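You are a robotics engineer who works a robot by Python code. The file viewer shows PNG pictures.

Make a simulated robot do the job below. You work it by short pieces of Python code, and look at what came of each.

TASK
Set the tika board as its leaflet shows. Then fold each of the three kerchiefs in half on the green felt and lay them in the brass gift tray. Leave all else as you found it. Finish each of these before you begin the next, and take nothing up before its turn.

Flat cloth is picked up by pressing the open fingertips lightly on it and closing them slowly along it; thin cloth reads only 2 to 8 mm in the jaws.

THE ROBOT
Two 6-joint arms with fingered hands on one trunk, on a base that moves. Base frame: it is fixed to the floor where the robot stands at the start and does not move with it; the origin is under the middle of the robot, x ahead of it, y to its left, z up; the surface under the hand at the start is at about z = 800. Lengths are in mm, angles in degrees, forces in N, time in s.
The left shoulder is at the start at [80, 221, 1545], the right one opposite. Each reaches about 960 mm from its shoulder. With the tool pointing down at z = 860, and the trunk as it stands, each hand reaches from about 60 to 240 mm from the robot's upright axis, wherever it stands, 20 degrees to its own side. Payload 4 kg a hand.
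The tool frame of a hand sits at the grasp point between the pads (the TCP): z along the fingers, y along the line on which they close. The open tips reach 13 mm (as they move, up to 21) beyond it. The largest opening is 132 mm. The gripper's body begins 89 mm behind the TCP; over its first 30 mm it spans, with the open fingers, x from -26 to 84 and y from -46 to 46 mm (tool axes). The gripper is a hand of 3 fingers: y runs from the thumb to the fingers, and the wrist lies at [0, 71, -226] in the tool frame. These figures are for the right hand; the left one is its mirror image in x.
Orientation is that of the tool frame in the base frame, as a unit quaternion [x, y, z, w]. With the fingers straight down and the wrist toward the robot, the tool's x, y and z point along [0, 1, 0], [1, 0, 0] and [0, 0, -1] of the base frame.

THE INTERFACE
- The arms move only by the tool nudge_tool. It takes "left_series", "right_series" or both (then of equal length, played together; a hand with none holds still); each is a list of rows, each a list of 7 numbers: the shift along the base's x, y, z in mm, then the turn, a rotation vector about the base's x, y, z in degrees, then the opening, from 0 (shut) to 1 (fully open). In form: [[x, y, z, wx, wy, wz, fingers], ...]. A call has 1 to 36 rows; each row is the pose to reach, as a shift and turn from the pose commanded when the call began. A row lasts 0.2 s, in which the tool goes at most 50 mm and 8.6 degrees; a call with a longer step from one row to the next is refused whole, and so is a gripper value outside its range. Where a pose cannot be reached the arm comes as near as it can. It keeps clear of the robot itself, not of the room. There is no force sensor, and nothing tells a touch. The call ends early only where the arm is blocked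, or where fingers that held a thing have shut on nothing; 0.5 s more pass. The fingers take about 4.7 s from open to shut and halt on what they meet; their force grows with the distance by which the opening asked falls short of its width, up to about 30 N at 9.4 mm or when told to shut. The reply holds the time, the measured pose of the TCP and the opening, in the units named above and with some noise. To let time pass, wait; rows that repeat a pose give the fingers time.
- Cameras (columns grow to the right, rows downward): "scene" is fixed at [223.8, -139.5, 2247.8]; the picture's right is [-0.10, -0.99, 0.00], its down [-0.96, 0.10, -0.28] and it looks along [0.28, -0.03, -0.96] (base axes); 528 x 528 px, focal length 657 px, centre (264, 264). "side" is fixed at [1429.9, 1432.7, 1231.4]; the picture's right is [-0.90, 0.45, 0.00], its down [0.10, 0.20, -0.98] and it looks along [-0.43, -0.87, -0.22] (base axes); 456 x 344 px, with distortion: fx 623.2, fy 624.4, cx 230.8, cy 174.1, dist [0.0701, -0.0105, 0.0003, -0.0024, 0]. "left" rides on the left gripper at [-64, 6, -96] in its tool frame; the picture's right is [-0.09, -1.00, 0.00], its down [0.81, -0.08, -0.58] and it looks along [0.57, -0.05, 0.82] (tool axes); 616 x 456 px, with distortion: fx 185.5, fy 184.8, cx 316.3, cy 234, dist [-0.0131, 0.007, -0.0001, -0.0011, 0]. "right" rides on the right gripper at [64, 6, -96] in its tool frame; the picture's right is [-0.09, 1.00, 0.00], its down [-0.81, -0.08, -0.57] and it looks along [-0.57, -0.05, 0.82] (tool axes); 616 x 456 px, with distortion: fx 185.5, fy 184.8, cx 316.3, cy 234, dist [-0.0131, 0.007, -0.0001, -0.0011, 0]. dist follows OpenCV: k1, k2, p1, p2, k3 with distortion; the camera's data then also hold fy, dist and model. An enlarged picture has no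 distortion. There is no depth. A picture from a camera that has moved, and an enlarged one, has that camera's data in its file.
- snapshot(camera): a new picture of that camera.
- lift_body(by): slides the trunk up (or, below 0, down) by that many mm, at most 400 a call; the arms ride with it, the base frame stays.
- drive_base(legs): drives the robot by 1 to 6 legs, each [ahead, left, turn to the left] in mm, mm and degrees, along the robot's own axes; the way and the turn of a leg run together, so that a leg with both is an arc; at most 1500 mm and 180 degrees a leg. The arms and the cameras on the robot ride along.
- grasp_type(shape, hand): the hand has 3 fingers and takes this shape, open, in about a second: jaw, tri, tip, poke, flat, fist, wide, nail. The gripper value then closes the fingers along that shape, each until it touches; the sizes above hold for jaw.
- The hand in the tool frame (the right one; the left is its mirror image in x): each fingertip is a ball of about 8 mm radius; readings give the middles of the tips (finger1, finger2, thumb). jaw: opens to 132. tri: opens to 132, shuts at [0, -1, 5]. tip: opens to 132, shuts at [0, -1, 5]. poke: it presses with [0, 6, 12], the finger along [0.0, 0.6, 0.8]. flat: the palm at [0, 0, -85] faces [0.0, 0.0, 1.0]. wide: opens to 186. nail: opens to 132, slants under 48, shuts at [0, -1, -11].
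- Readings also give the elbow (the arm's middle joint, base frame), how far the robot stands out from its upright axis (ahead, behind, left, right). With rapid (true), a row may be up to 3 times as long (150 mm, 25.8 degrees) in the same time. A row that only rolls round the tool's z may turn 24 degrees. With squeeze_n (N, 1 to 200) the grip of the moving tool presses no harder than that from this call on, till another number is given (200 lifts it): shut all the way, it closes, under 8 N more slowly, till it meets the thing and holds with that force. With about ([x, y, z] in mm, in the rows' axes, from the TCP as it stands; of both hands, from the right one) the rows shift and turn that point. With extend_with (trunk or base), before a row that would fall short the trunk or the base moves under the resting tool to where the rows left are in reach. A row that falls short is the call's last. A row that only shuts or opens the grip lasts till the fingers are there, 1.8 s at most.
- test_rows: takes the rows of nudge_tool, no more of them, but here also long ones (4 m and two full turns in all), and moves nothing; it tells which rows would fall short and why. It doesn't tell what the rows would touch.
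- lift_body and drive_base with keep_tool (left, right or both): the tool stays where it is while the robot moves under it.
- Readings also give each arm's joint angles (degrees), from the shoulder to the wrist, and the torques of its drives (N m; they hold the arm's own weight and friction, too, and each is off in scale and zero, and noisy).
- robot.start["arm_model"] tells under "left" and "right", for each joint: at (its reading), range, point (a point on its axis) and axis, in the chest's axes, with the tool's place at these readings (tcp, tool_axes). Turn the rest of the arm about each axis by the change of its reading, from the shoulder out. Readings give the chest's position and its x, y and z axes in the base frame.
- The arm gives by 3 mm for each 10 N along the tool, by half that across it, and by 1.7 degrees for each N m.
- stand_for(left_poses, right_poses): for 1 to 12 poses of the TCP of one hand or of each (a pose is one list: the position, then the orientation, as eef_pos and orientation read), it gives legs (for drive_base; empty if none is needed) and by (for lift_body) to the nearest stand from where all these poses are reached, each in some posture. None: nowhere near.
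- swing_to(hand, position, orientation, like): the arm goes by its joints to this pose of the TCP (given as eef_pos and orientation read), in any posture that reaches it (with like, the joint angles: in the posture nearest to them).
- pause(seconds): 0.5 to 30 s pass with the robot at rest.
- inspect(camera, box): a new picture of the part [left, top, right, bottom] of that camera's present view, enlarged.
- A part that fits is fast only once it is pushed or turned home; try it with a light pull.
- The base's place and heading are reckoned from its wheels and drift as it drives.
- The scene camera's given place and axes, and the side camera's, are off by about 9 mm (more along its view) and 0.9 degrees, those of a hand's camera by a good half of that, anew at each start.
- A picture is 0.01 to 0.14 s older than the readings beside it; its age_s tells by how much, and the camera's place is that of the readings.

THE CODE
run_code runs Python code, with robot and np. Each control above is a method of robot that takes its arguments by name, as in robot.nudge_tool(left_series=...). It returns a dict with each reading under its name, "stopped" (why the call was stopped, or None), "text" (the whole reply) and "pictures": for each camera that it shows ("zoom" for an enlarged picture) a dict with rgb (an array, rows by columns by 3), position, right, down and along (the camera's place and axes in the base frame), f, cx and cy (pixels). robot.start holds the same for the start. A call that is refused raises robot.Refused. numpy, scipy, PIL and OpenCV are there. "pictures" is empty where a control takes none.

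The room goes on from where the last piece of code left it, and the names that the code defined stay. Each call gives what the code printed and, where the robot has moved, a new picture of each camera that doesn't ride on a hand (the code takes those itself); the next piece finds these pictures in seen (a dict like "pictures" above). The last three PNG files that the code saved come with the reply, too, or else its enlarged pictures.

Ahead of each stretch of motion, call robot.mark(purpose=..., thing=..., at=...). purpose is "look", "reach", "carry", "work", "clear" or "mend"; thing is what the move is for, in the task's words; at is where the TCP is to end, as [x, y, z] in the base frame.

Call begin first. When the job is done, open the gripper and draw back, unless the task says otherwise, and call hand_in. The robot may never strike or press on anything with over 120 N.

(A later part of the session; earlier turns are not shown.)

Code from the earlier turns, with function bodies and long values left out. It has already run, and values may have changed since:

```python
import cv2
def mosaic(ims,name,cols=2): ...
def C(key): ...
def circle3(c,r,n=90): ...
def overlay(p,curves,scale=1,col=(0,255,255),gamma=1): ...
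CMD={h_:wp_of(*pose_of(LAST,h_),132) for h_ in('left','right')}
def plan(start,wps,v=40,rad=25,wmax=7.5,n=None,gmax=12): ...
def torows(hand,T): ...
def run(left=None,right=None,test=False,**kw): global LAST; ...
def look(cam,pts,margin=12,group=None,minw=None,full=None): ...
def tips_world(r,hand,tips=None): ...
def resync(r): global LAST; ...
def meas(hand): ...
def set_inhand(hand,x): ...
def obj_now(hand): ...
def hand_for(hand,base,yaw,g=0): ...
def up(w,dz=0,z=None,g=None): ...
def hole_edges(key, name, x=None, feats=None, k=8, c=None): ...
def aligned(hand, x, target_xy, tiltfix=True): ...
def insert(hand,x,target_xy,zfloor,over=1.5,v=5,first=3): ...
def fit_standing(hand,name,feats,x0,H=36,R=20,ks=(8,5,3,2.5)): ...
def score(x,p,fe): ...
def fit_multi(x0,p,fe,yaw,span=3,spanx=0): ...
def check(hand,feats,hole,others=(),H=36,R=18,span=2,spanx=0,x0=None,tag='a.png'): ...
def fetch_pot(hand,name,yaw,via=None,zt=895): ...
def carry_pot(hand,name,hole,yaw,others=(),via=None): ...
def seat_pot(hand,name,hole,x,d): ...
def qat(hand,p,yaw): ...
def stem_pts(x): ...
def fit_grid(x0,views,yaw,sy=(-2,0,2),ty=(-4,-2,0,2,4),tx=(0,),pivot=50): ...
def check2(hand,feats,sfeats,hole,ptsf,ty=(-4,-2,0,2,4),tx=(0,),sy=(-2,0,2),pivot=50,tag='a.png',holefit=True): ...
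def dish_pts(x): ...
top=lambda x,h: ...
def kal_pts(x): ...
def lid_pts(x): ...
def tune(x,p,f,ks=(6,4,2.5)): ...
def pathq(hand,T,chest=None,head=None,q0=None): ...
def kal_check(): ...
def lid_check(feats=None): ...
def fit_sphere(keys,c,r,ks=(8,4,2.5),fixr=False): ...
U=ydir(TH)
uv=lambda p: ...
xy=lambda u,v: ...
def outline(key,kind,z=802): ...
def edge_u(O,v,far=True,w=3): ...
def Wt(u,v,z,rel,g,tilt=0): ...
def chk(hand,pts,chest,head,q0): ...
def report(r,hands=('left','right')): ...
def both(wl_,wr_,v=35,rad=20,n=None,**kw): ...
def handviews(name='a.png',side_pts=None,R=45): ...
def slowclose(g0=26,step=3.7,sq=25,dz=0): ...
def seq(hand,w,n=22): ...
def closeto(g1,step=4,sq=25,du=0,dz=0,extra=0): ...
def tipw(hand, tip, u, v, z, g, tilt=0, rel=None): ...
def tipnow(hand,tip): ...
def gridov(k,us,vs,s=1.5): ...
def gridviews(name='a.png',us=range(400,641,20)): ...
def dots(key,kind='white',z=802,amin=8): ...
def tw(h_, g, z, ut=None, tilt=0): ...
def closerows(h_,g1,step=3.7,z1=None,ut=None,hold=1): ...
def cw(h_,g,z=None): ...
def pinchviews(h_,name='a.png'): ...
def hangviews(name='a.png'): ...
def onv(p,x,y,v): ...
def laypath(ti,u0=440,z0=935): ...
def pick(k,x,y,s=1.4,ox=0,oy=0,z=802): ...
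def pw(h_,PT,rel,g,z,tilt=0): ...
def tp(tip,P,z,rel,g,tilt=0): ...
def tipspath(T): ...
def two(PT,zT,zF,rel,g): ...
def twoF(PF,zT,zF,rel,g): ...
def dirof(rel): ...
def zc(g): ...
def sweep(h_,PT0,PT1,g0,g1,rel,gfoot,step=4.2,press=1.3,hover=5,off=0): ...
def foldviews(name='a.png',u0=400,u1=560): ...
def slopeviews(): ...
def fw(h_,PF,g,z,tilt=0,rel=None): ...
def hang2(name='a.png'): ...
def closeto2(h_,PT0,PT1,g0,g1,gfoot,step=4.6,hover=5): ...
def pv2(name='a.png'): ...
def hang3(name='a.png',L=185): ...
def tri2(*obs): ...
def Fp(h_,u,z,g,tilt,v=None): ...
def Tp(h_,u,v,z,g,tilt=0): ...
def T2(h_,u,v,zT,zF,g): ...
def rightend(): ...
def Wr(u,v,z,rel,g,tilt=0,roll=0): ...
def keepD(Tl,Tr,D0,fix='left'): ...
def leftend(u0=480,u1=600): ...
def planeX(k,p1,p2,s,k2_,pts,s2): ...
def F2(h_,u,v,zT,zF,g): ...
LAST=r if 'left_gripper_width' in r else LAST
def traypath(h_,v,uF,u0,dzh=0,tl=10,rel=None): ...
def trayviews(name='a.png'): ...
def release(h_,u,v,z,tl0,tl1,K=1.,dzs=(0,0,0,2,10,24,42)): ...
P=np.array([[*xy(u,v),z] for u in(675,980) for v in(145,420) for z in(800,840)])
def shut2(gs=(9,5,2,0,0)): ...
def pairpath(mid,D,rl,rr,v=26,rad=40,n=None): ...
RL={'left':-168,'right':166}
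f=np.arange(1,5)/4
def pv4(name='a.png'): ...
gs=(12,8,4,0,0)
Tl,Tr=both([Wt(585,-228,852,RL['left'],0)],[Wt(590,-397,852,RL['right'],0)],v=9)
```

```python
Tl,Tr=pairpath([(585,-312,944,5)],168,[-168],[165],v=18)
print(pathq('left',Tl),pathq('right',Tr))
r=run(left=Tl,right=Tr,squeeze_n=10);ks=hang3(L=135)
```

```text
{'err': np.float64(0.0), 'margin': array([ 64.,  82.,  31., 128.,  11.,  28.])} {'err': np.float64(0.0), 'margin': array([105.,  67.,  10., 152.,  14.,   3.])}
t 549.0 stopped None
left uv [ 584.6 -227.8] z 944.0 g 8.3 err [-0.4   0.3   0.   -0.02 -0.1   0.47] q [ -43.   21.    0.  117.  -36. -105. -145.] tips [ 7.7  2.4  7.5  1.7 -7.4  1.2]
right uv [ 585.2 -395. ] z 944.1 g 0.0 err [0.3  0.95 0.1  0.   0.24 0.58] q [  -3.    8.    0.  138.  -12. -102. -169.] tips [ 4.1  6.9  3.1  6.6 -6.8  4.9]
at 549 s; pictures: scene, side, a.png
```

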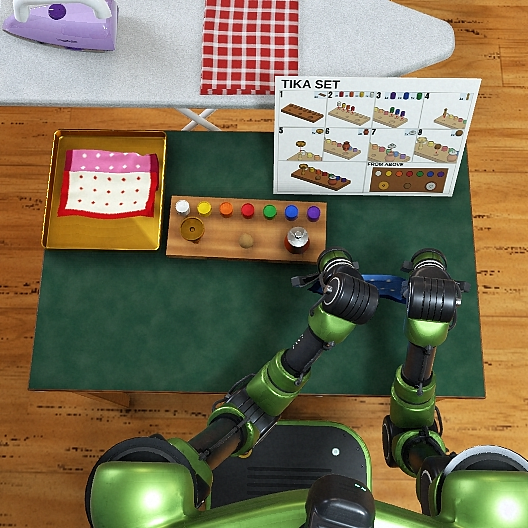

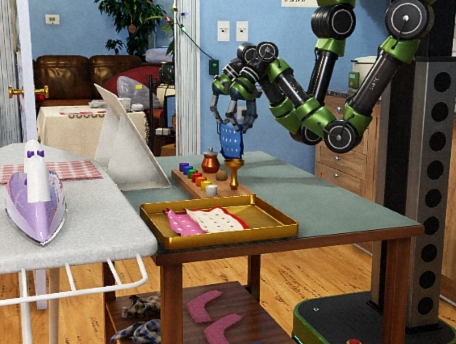

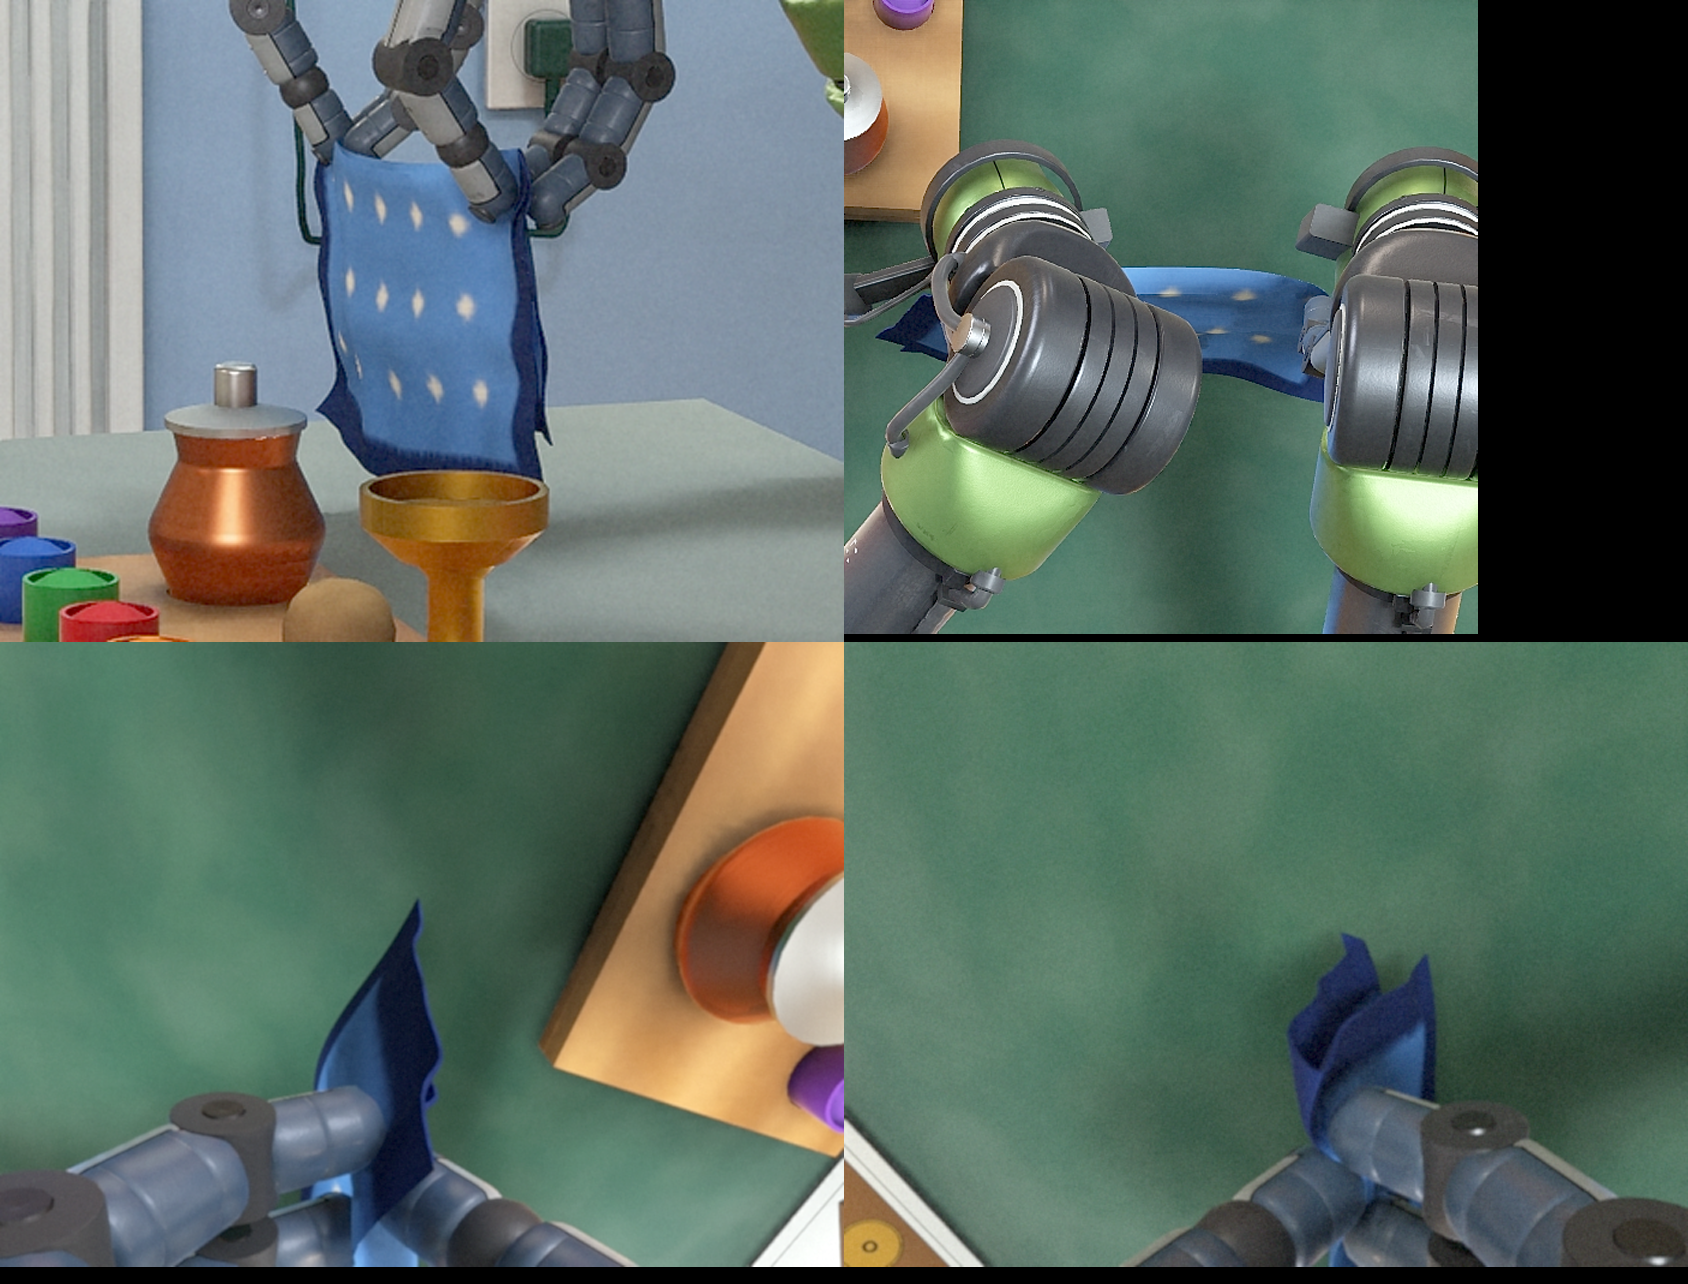

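```python
r=robot.drive_base(legs=[[-5,320,0]]);print(r['stopped'],r['robot x, y, heading'],uv(np.array(r['robot x, y, heading'][:2])));resync(r)
for h_ in CMD: print(h_,uv(CMD[h_]),CMD[h_][2:].round(1),r[h_+'_gripper_width'])
ks=hang3(L=135)
```

```text
None [119.2, 136.7, -6.1] [102.44 149.67]
left [580.91  95.63] [ 943.9 -174.4   -0.6   -5.     0. ] 8.3
right [582.22 -72.37] [944.2 158.6  -0.6  -5.    0. ] 0.0
at 552 s; pictures: scene, side, a.png
```

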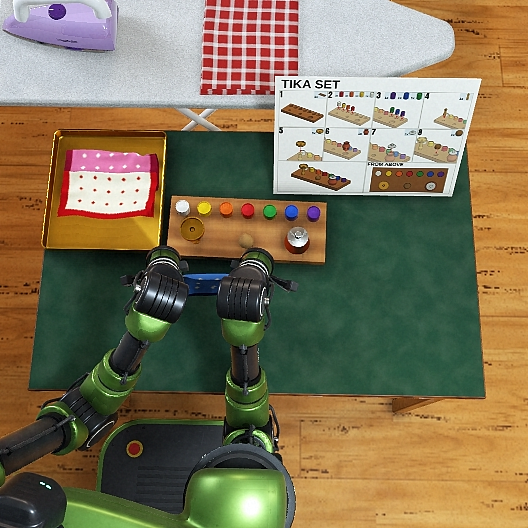

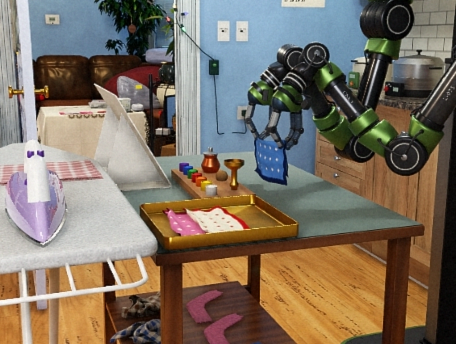

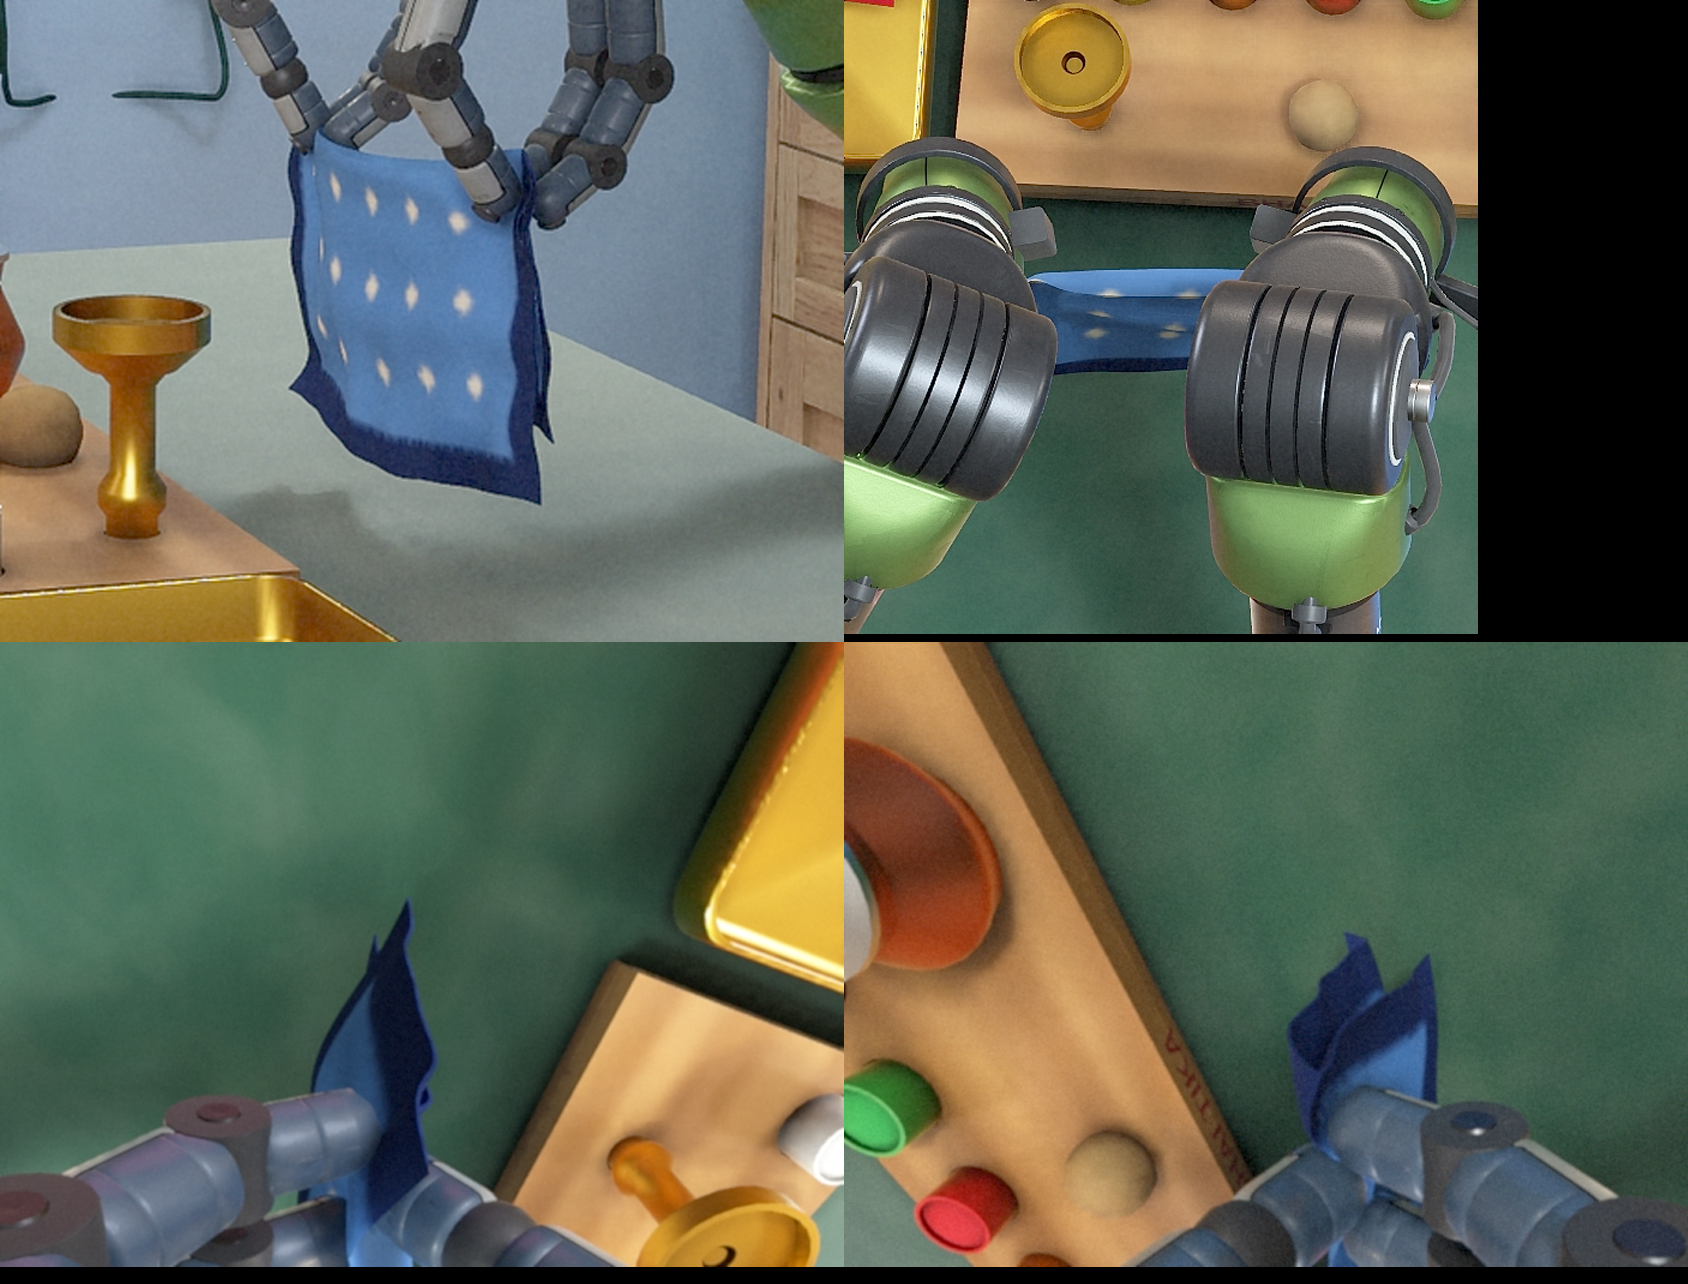

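```python
for sp in((541,503),(553,443)):
    for lp in((408,900),(375,937)): print(sp,lp,tri2((ks[0],*sp,1.85),(ks[2],lp[0],lp[1]-642,1.37)))
for lp in((1345,934),(1427,954)): print(lp,tri2((ks[0],289,387,1.85),(ks[3],lp[0]-844,lp[1]-642,1.37)))
e=look('left',np.array([[*xy(u,v),z] for u in(660,720) for v in(120,300) for z in(800,830)]),1,minw=60)
L=[np.array([[*xy(679,v),830] for v in np.arange(149,418,6)]),np.array([[*xy(u,149),830] for u in np.arange(679,976,6)])]
m=meas('left');mr=meas('right')
tips=[tips_world(LAST,h_) for h_ in CMD]
s_=look('side',np.vstack(tips),8,minw=50)
mosaic([overlay(C(e),L,1.37,gamma=.8),overlay(C(s_),tips,1.85,gamma=.7)],'a.png')
```

```text
(541, 503) (408, 900) (array([584.7, 136.6, 845. ]), [0.5, 0.5])
(541, 503) (375, 937) (array([578.7, 123.8, 841.6]), [0.4, 0.4])
(553, 443) (408, 900) (array([581.7, 138.3, 865.9]), [0.6, 0.6])
(553, 443) (375, 937) (array([576.3, 127. , 863.1]), [0.5, 0.5])
(1345, 934) (array([585. , -96.8, 837.2]), [1.4, 1.4])
(1427, 954) (array([574.8, -88.6, 838.2]), [11.2, 11.2])
at 552 s; pictures: a.png
```

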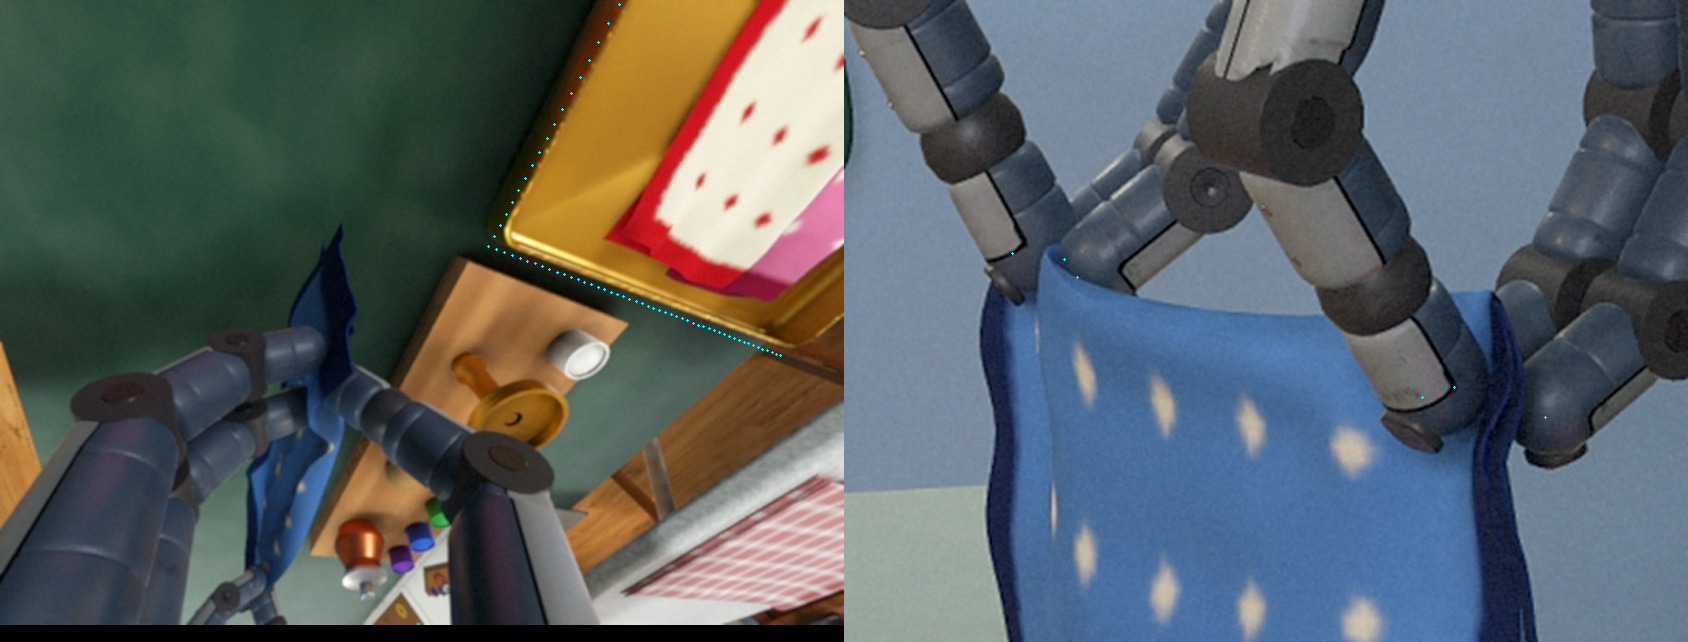

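```python
RL={'left':-165,'right':170}
Tl,Tr=pairpath([(600,230,946,4),(640,278,935,2),(668,278,918,0),(735,278,903,0),(808,278,828,0)],168,[-166,-165,-165,-165,-165],[166,168,168,169,170],v=15,rad=[45,20,15,25])
print(len(Tl),pathq('left',Tl),pathq('right',Tr));print(np.array([[*uv(w),w[2]] for w in Tr]).round(0).T)
t=robot.test_rows(left_series=torows('left',Tl[:36]),right_series=torows('right',Tr[:36]));print(t['text'][:200])
```

```text
36 {'err': np.float64(0.0), 'margin': array([ 64.,  78.,  16., 128.,  11.,   5.])} {'err': np.float64(0.0), 'margin': array([ 72.,  74.,  10., 133.,  11.,   4.])}
[[582. 583. 584. 585. 586. 588. 589. 590. 591. 592. 593. 595. 596. 597. 600. 603. 609. 616. 625. 634. 646. 659. 672. 686. 700. 715. 728. 741. 752. 762. 772.
  783. 793. 801. 806. 808.]
 [-70. -63. -50. -36. -21.  -7.   8.  22.  37.  52.  66.  81.  95. 110. 124. 138. 152. 164. 176. 186. 193. 194. 194. 194. 194. 194. 194. 194. 194. 194. 194.
  194. 194. 194. 194. 194.]
 [944. 944. 944. 945. 945. 945. 945. 945. 945. 945. 945. 945. 946. 946. 945. 945. 943. 942. 939. 936. 931. 924. 918. 914. 911. 907. 902. 895. 885. 875. 865.
  854. 844. 835. 830. 828.]]
every row is in reach
left fingertips at the last pose, as now bent (base frame): [[836.0, 276.0, 825.0], [838.0, 252.0, 825.0], [851.0, 266.0, 827.0]]
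right fingertips at the last pose, as now bent (
at 552 s; pictures: scene, side
```

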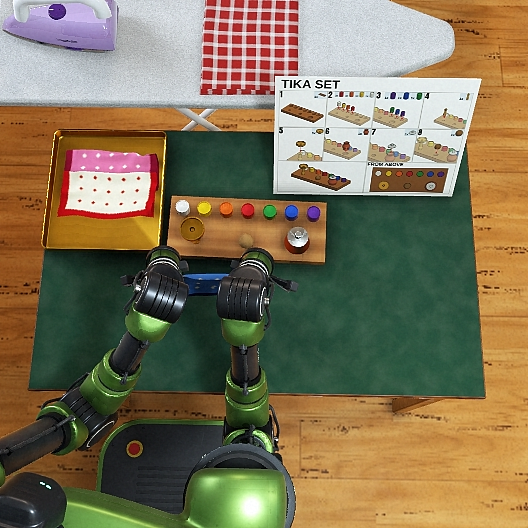

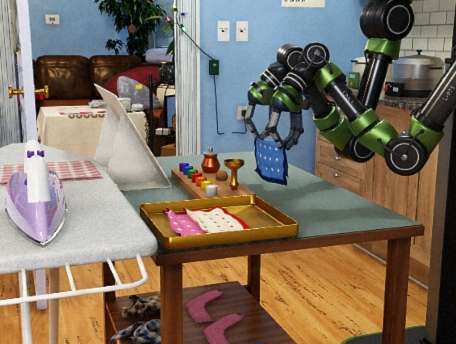

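```python
r=run(left=Tl,right=Tr,squeeze_n=10);ks=trayviews()
```

```text
t 560.9 stopped None
left uv [807.5 361.9] z 828.0 g 8.2 err [-0.52 -0.06  0.   -0.02 -0.42  0.21] q [  -3.   31.    0.   80.  -12.  -73. -163.] tips [ 7.7  2.4  8.3  3.2 -7.4  1.2]
right uv [807.4 194.3] z 828.0 g 0.0 err [-0.52  0.39  0.    0.12  0.16 -0.02] q [ -26.   41.    0.   62.  -24.  -71. -142.] tips [ 4.1  6.9  3.1  6.6 -6.8  4.9]
at 561 s; pictures: scene, side, a.png
```

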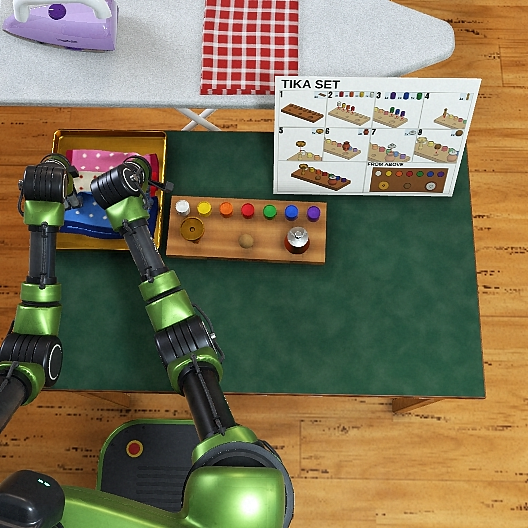

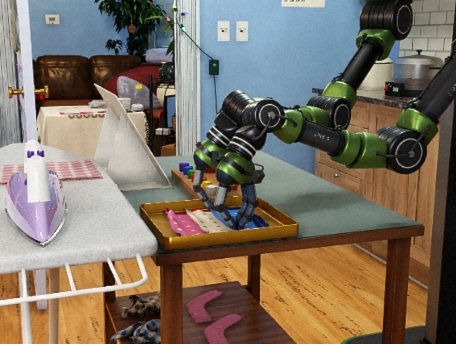

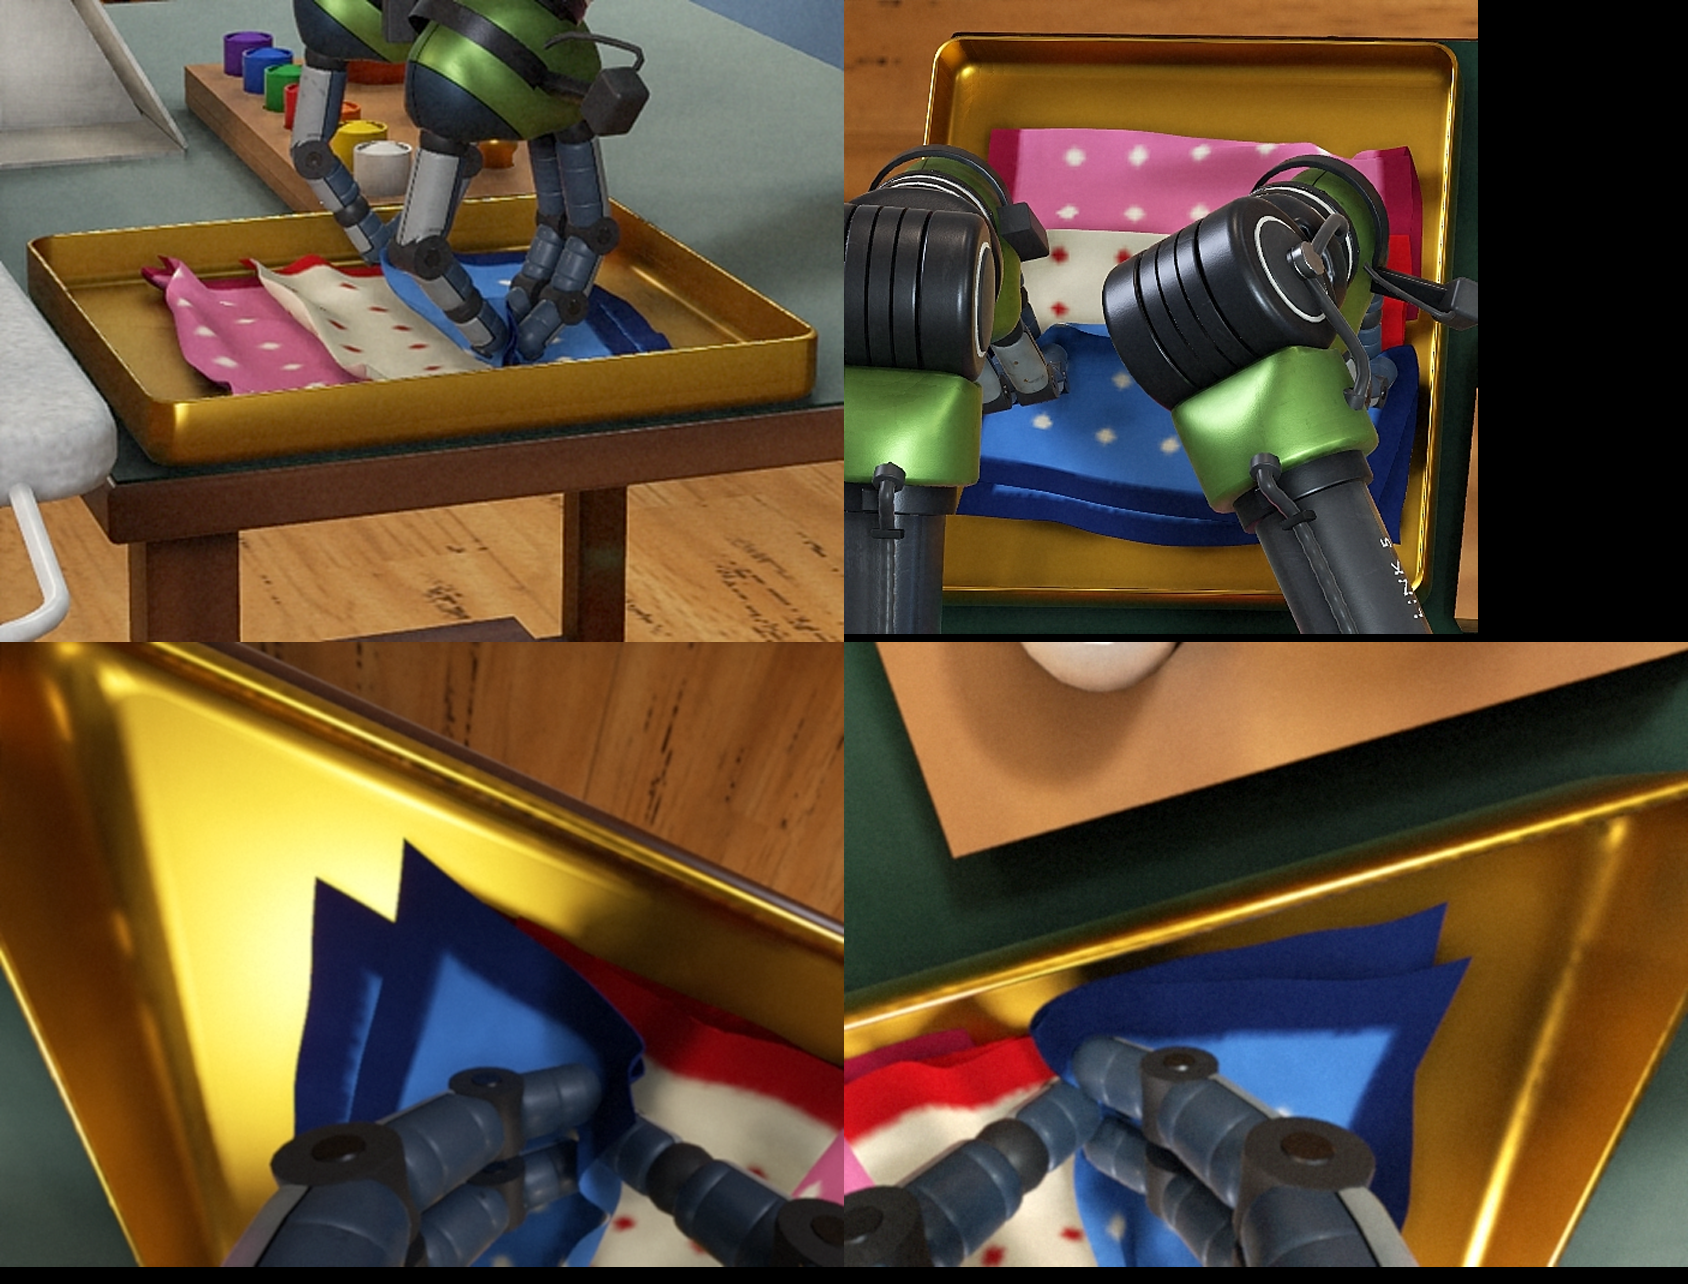

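```python
print(pick(ks[2],317,878-642,s=1.37,z=805),pick(ks[2],405,838-642,s=1.37,z=806),pick(ks[3],1447-844,903-642,s=1.37,z=805),pick(ks[3],1471-844,957-642,s=1.37,z=806))
Tr=release('right',808,194,828,0,0,.9,dzs=(0,0,0,2,10,24,42))
PT=tipspath([CMD['left']])[0][3:];print(PT)
Tl=np.array([tp('T',PT[:2]+[du,0],PT[2]+dz,RL['left'],g,tl) for g,du,dz,tl in[(8,0,-1,0),(13,0,-2,0),(18,1,-3,-2),(24,2,-4,-4),(29,2,-4,-6),(34,2,-4,-8),(34,2,-4,-8)]])
print(pathq('left',Tl),tipspath(Tl).round(0)[-1])
robot.mark(purpose='clear',thing='blue kerchief',at=[*xy(815,194),870])
r=run(left=Tl,right=Tr,squeeze_n=10)
def blueviews():
    a=look('left',np.array([[*xy(u,v),z] for u in(700,835) for v in(330,410) for z in(803,830)]),2,minw=60)
    b=look('right',np.array([[*xy(u,v),z] for u in(730,840) for v in(330,400) for z in(803,835)]),2,minw=60)
    d=look('side',np.array([[*xy(u,v),z] for u in(700,850) for v in(280,400) for z in(810,850)]),1,minw=50)
    e=look('scene',np.array([[*xy(u,v),z] for u in(690,850) for v in(160,410) for z in(803,830)]),1,minw=50)
    mosaic([overlay(C(a),[],1.37,gamma=.65),overlay(C(b),[],1.37,gamma=.65)[::-1],overlay(C(d),[],1.85,gamma=.6),overlay(C(e),[],1.2,gamma=.7)],'a.png');return a,b,d,e
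a,b,d,e=blueviews()
```

```text
[726.3 393.9] [745.6 408.8] [715.3 171.8] [708.  185.9]
[816.69 364.33 823.9 ]
{'err': np.float64(0.0), 'margin': array([103.,  89.,  67., 152.,  36.,   9.])} [770. 351. 826. 819. 364. 820.]
t 562.9 stopped None
left uv [794.2 357.8] z 827.9 g 33.8 err [-0.2   0.01  0.32  0.07 -0.12  0.61] q [  -3.   34.    0.   76.   -9.  -80. -164.] tips [ 25.2   5.2  24.8   5.1 -26.5   4.7]
right uv [815.1 193.9] z 869.7 g 24.5 err [-0.07 -0.07 -0.3   0.12  0.14 -0.18] q [ -26.   44.    0.   65.  -23.  -75. -144.] tips [ 19.5   4.9  20.3   5.6 -20.5   3.8]
at 563 s; pictures: scene, side, a.png
```

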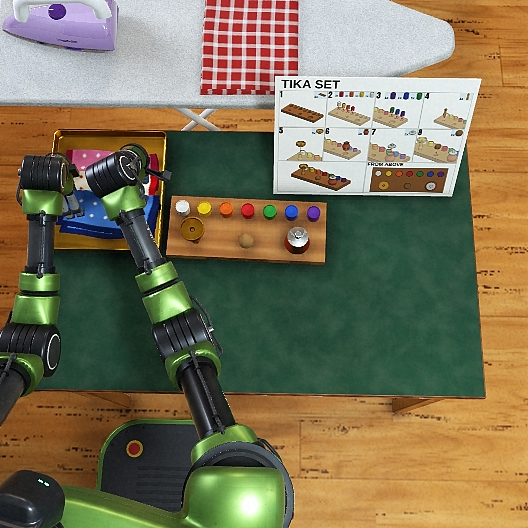

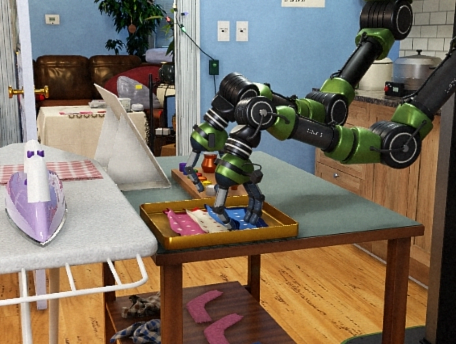

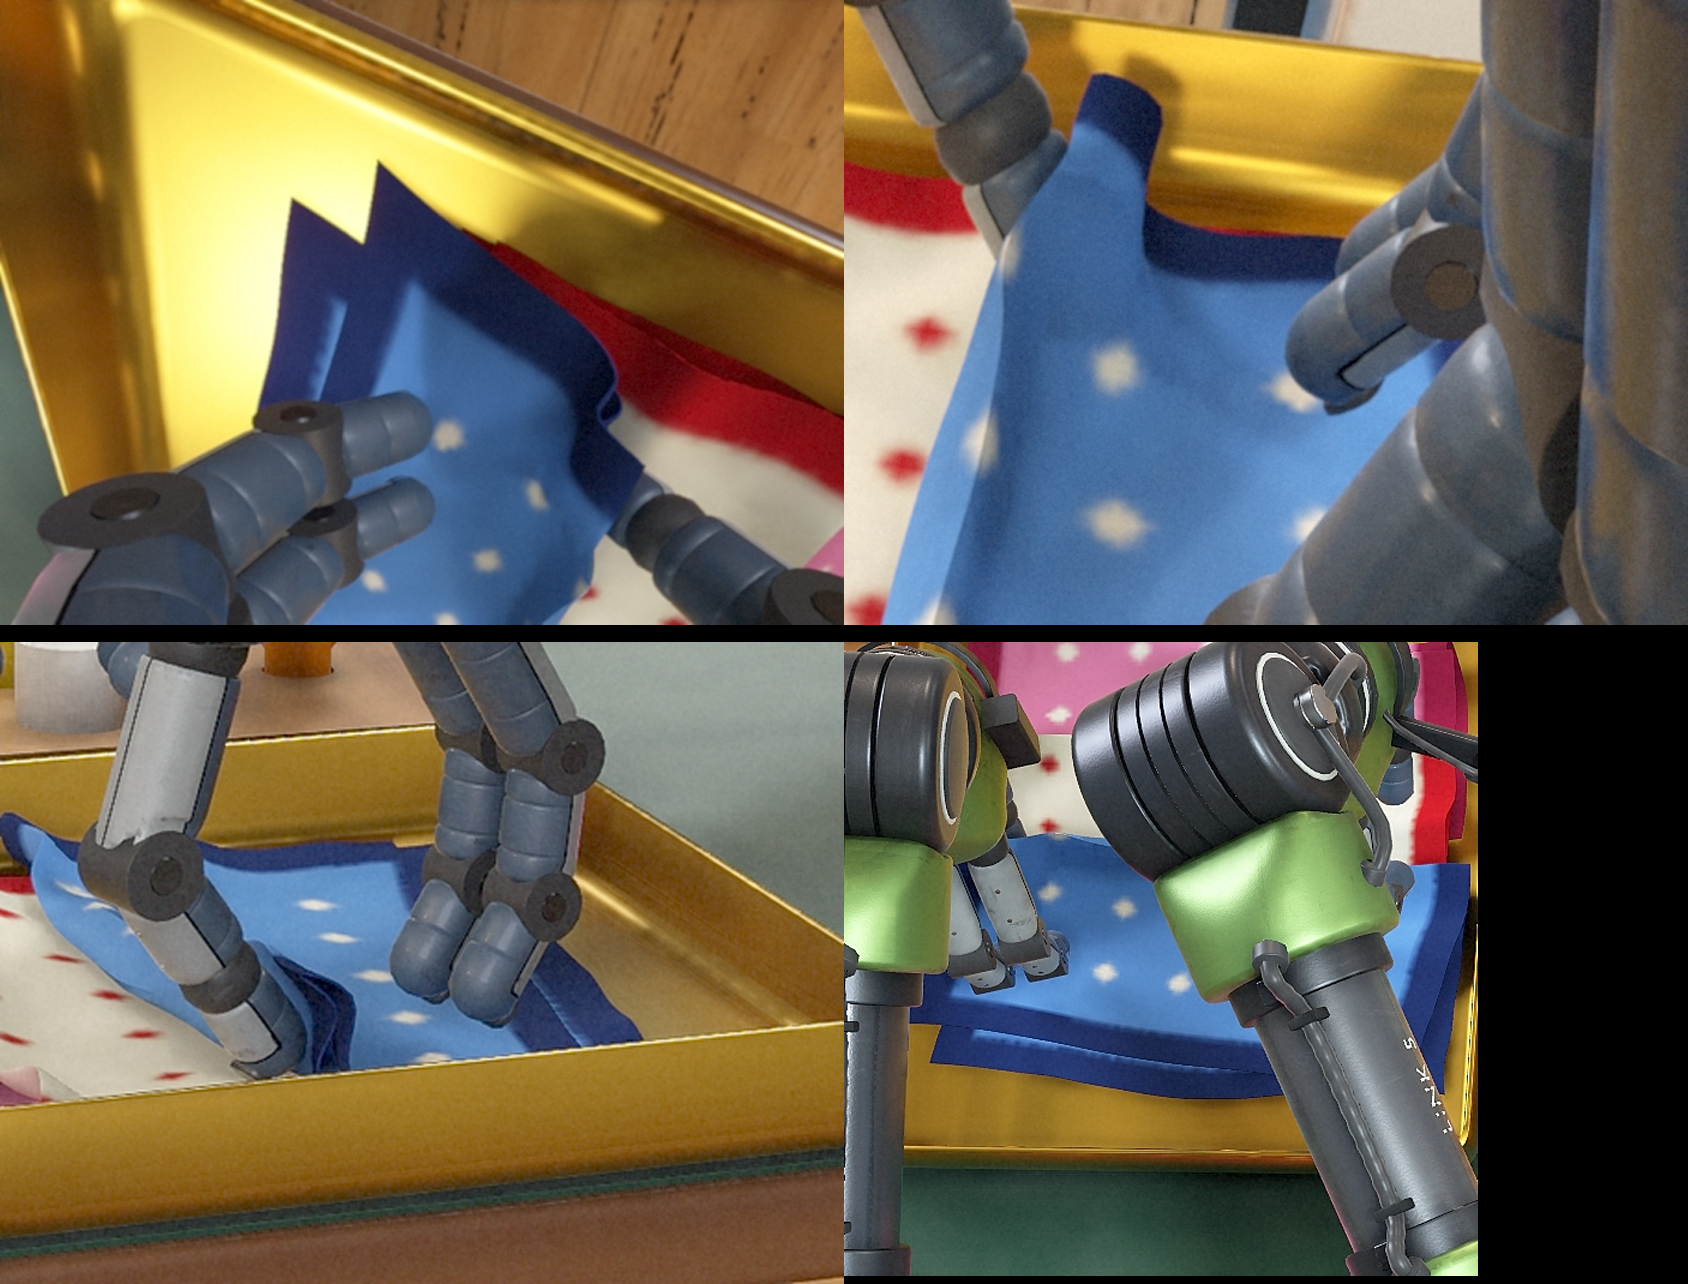

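```python
w=CMD['left'].copy()
def sh(w,du,dz,g=None,k=1):
    c=w.copy();c[:2]+=U*du;c[2]+=dz;c[4:6]*=k
    if g is not None:c[6]=g
    return c
Tl=plan(w,[sh(w,22,3,34,0),sh(w,24,42,34,0)],v=11,rad=10)
robot.mark(purpose='clear',thing='blue kerchief',at=Tl[-1][:3].tolist())
r=run(left=Tl,squeeze_n=10);a,b,d,e=blueviews()
```

```text
t 565.1 stopped None
left uv [817.9 358. ] z 869.0 g 33.8 err [-0.43  0.21 -0.58  0.14 -0.13  0.72] q [  -4.   35.    0.   81.  -12.  -78. -163.] tips [ 25.2   5.2  24.8   5.1 -26.5   4.7]
at 565 s; pictures: scene, side, a.png
```

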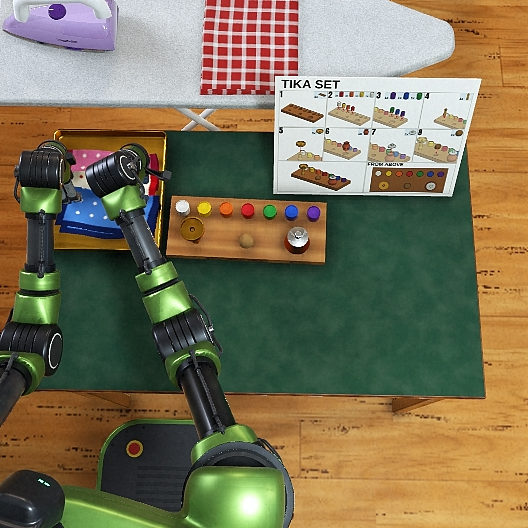

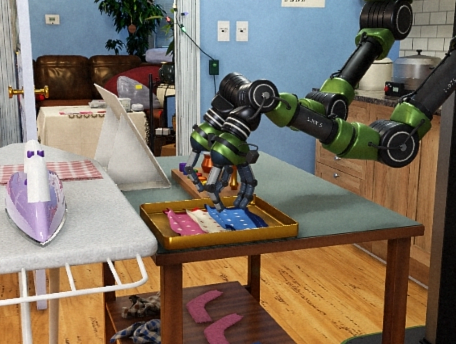

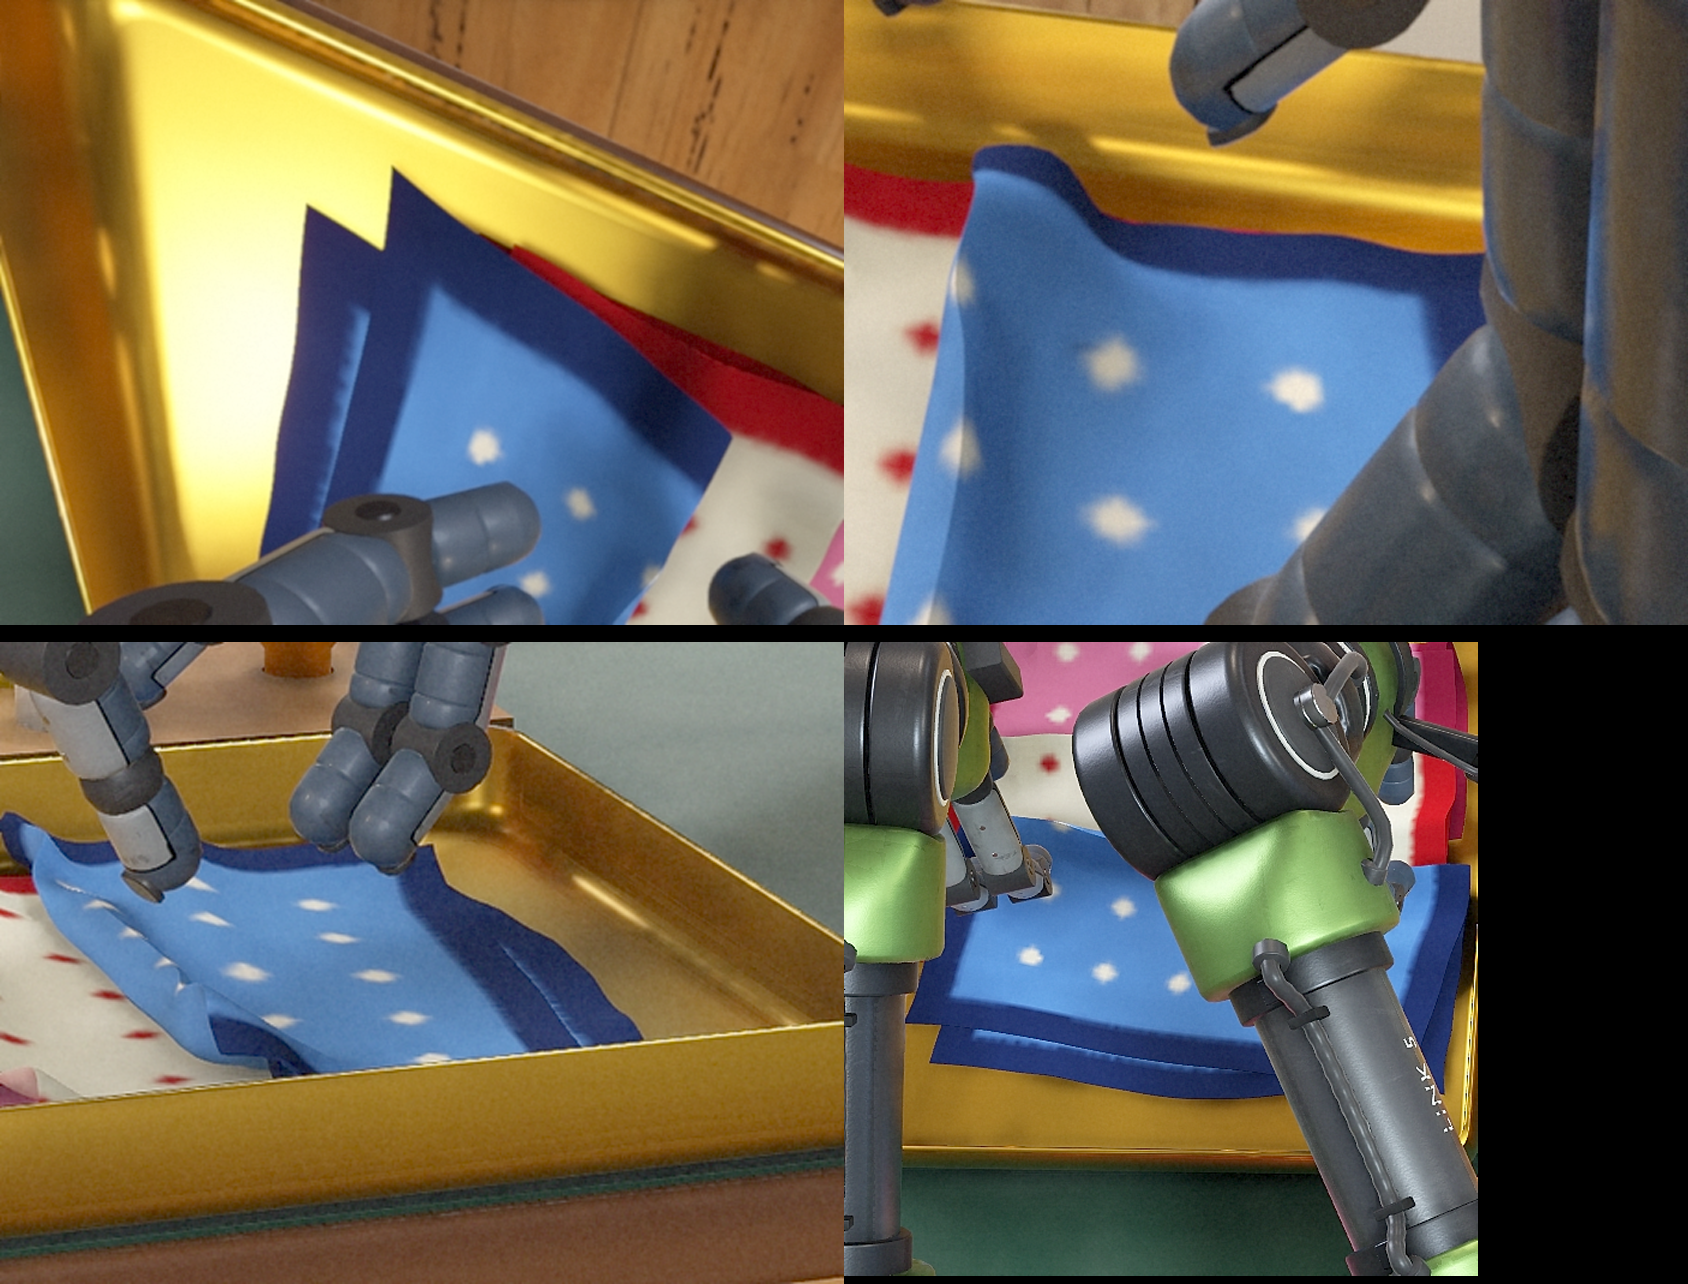

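```python
Tl,Tr=both([Wt(775,358,950,-165,55,4),Wt(570,365,950,-163,132,10)],[Wt(775,194,950,170,50,4),Wt(570,185,950,172,132,10)],v=18,rad=45,n=22)
for T_ in(Tl,Tr): T_[:,6]=np.linspace(T_[0,6],132,len(T_))
print(pathq('left',Tl),pathq('right',Tr))
robot.mark(purpose='clear',thing='blue kerchief',at=[*xy(570,275),950])
r=run(left=Tl,right=Tr,squeeze_n=200)
t1,t2=look('scene',P,2),look('side',P,2)
B=np.array([[*xy(u,v),z] for u in(650,820) for v in(-260,140) for z in(800,905)])
b1,b2=look('scene',B,2),look('side',B,2)
mosaic([overlay(C(t1),[],1.5),overlay(C(t2),[],1.9),overlay(C(b1),[],1.5),overlay(C(b2),[],1.9)],'a.png')
s0=robot.start['pictures'];now={c_:robot.snapshot(camera=c_)['pictures'][c_]['rgb'] for c_ in('scene','side')}
mosaic([cv2.resize(x,None,fx=1.5,fy=1.5) for x in(s0['scene']['rgb'],now['scene'],s0['side']['rgb'],now['side'])],'b.png')
```

```text
{'err': np.float64(0.0), 'margin': array([101.,  70.,   5., 149.,  17.,   6.])} {'err': np.float64(0.0), 'margin': array([ 64.,  80.,  22., 127.,  14.,  23.])}
t 570.2 stopped None
left uv [570. 365.] z 950.2 g 131.9 err [ 0.01 -0.    0.2  -0.04 -0.18  0.45] q [  -6.    4.    0.  142.  -15.  -98. -165.] tips [ 73.8   5.3  74.2   6.1 -74.4   4.5]
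right uv [569.5 184.4] z 950.0 g 131.8 err [-0.59 -0.53  0.    0.03 -0.24  0.3 ] q [ -43.   16.    0.  125.  -37. -101. -149.] tips [ 74.5   4.9  74.7   5.1 -75.2   3.7]
at 570 s; pictures: scene, side, a.png, b.png
```

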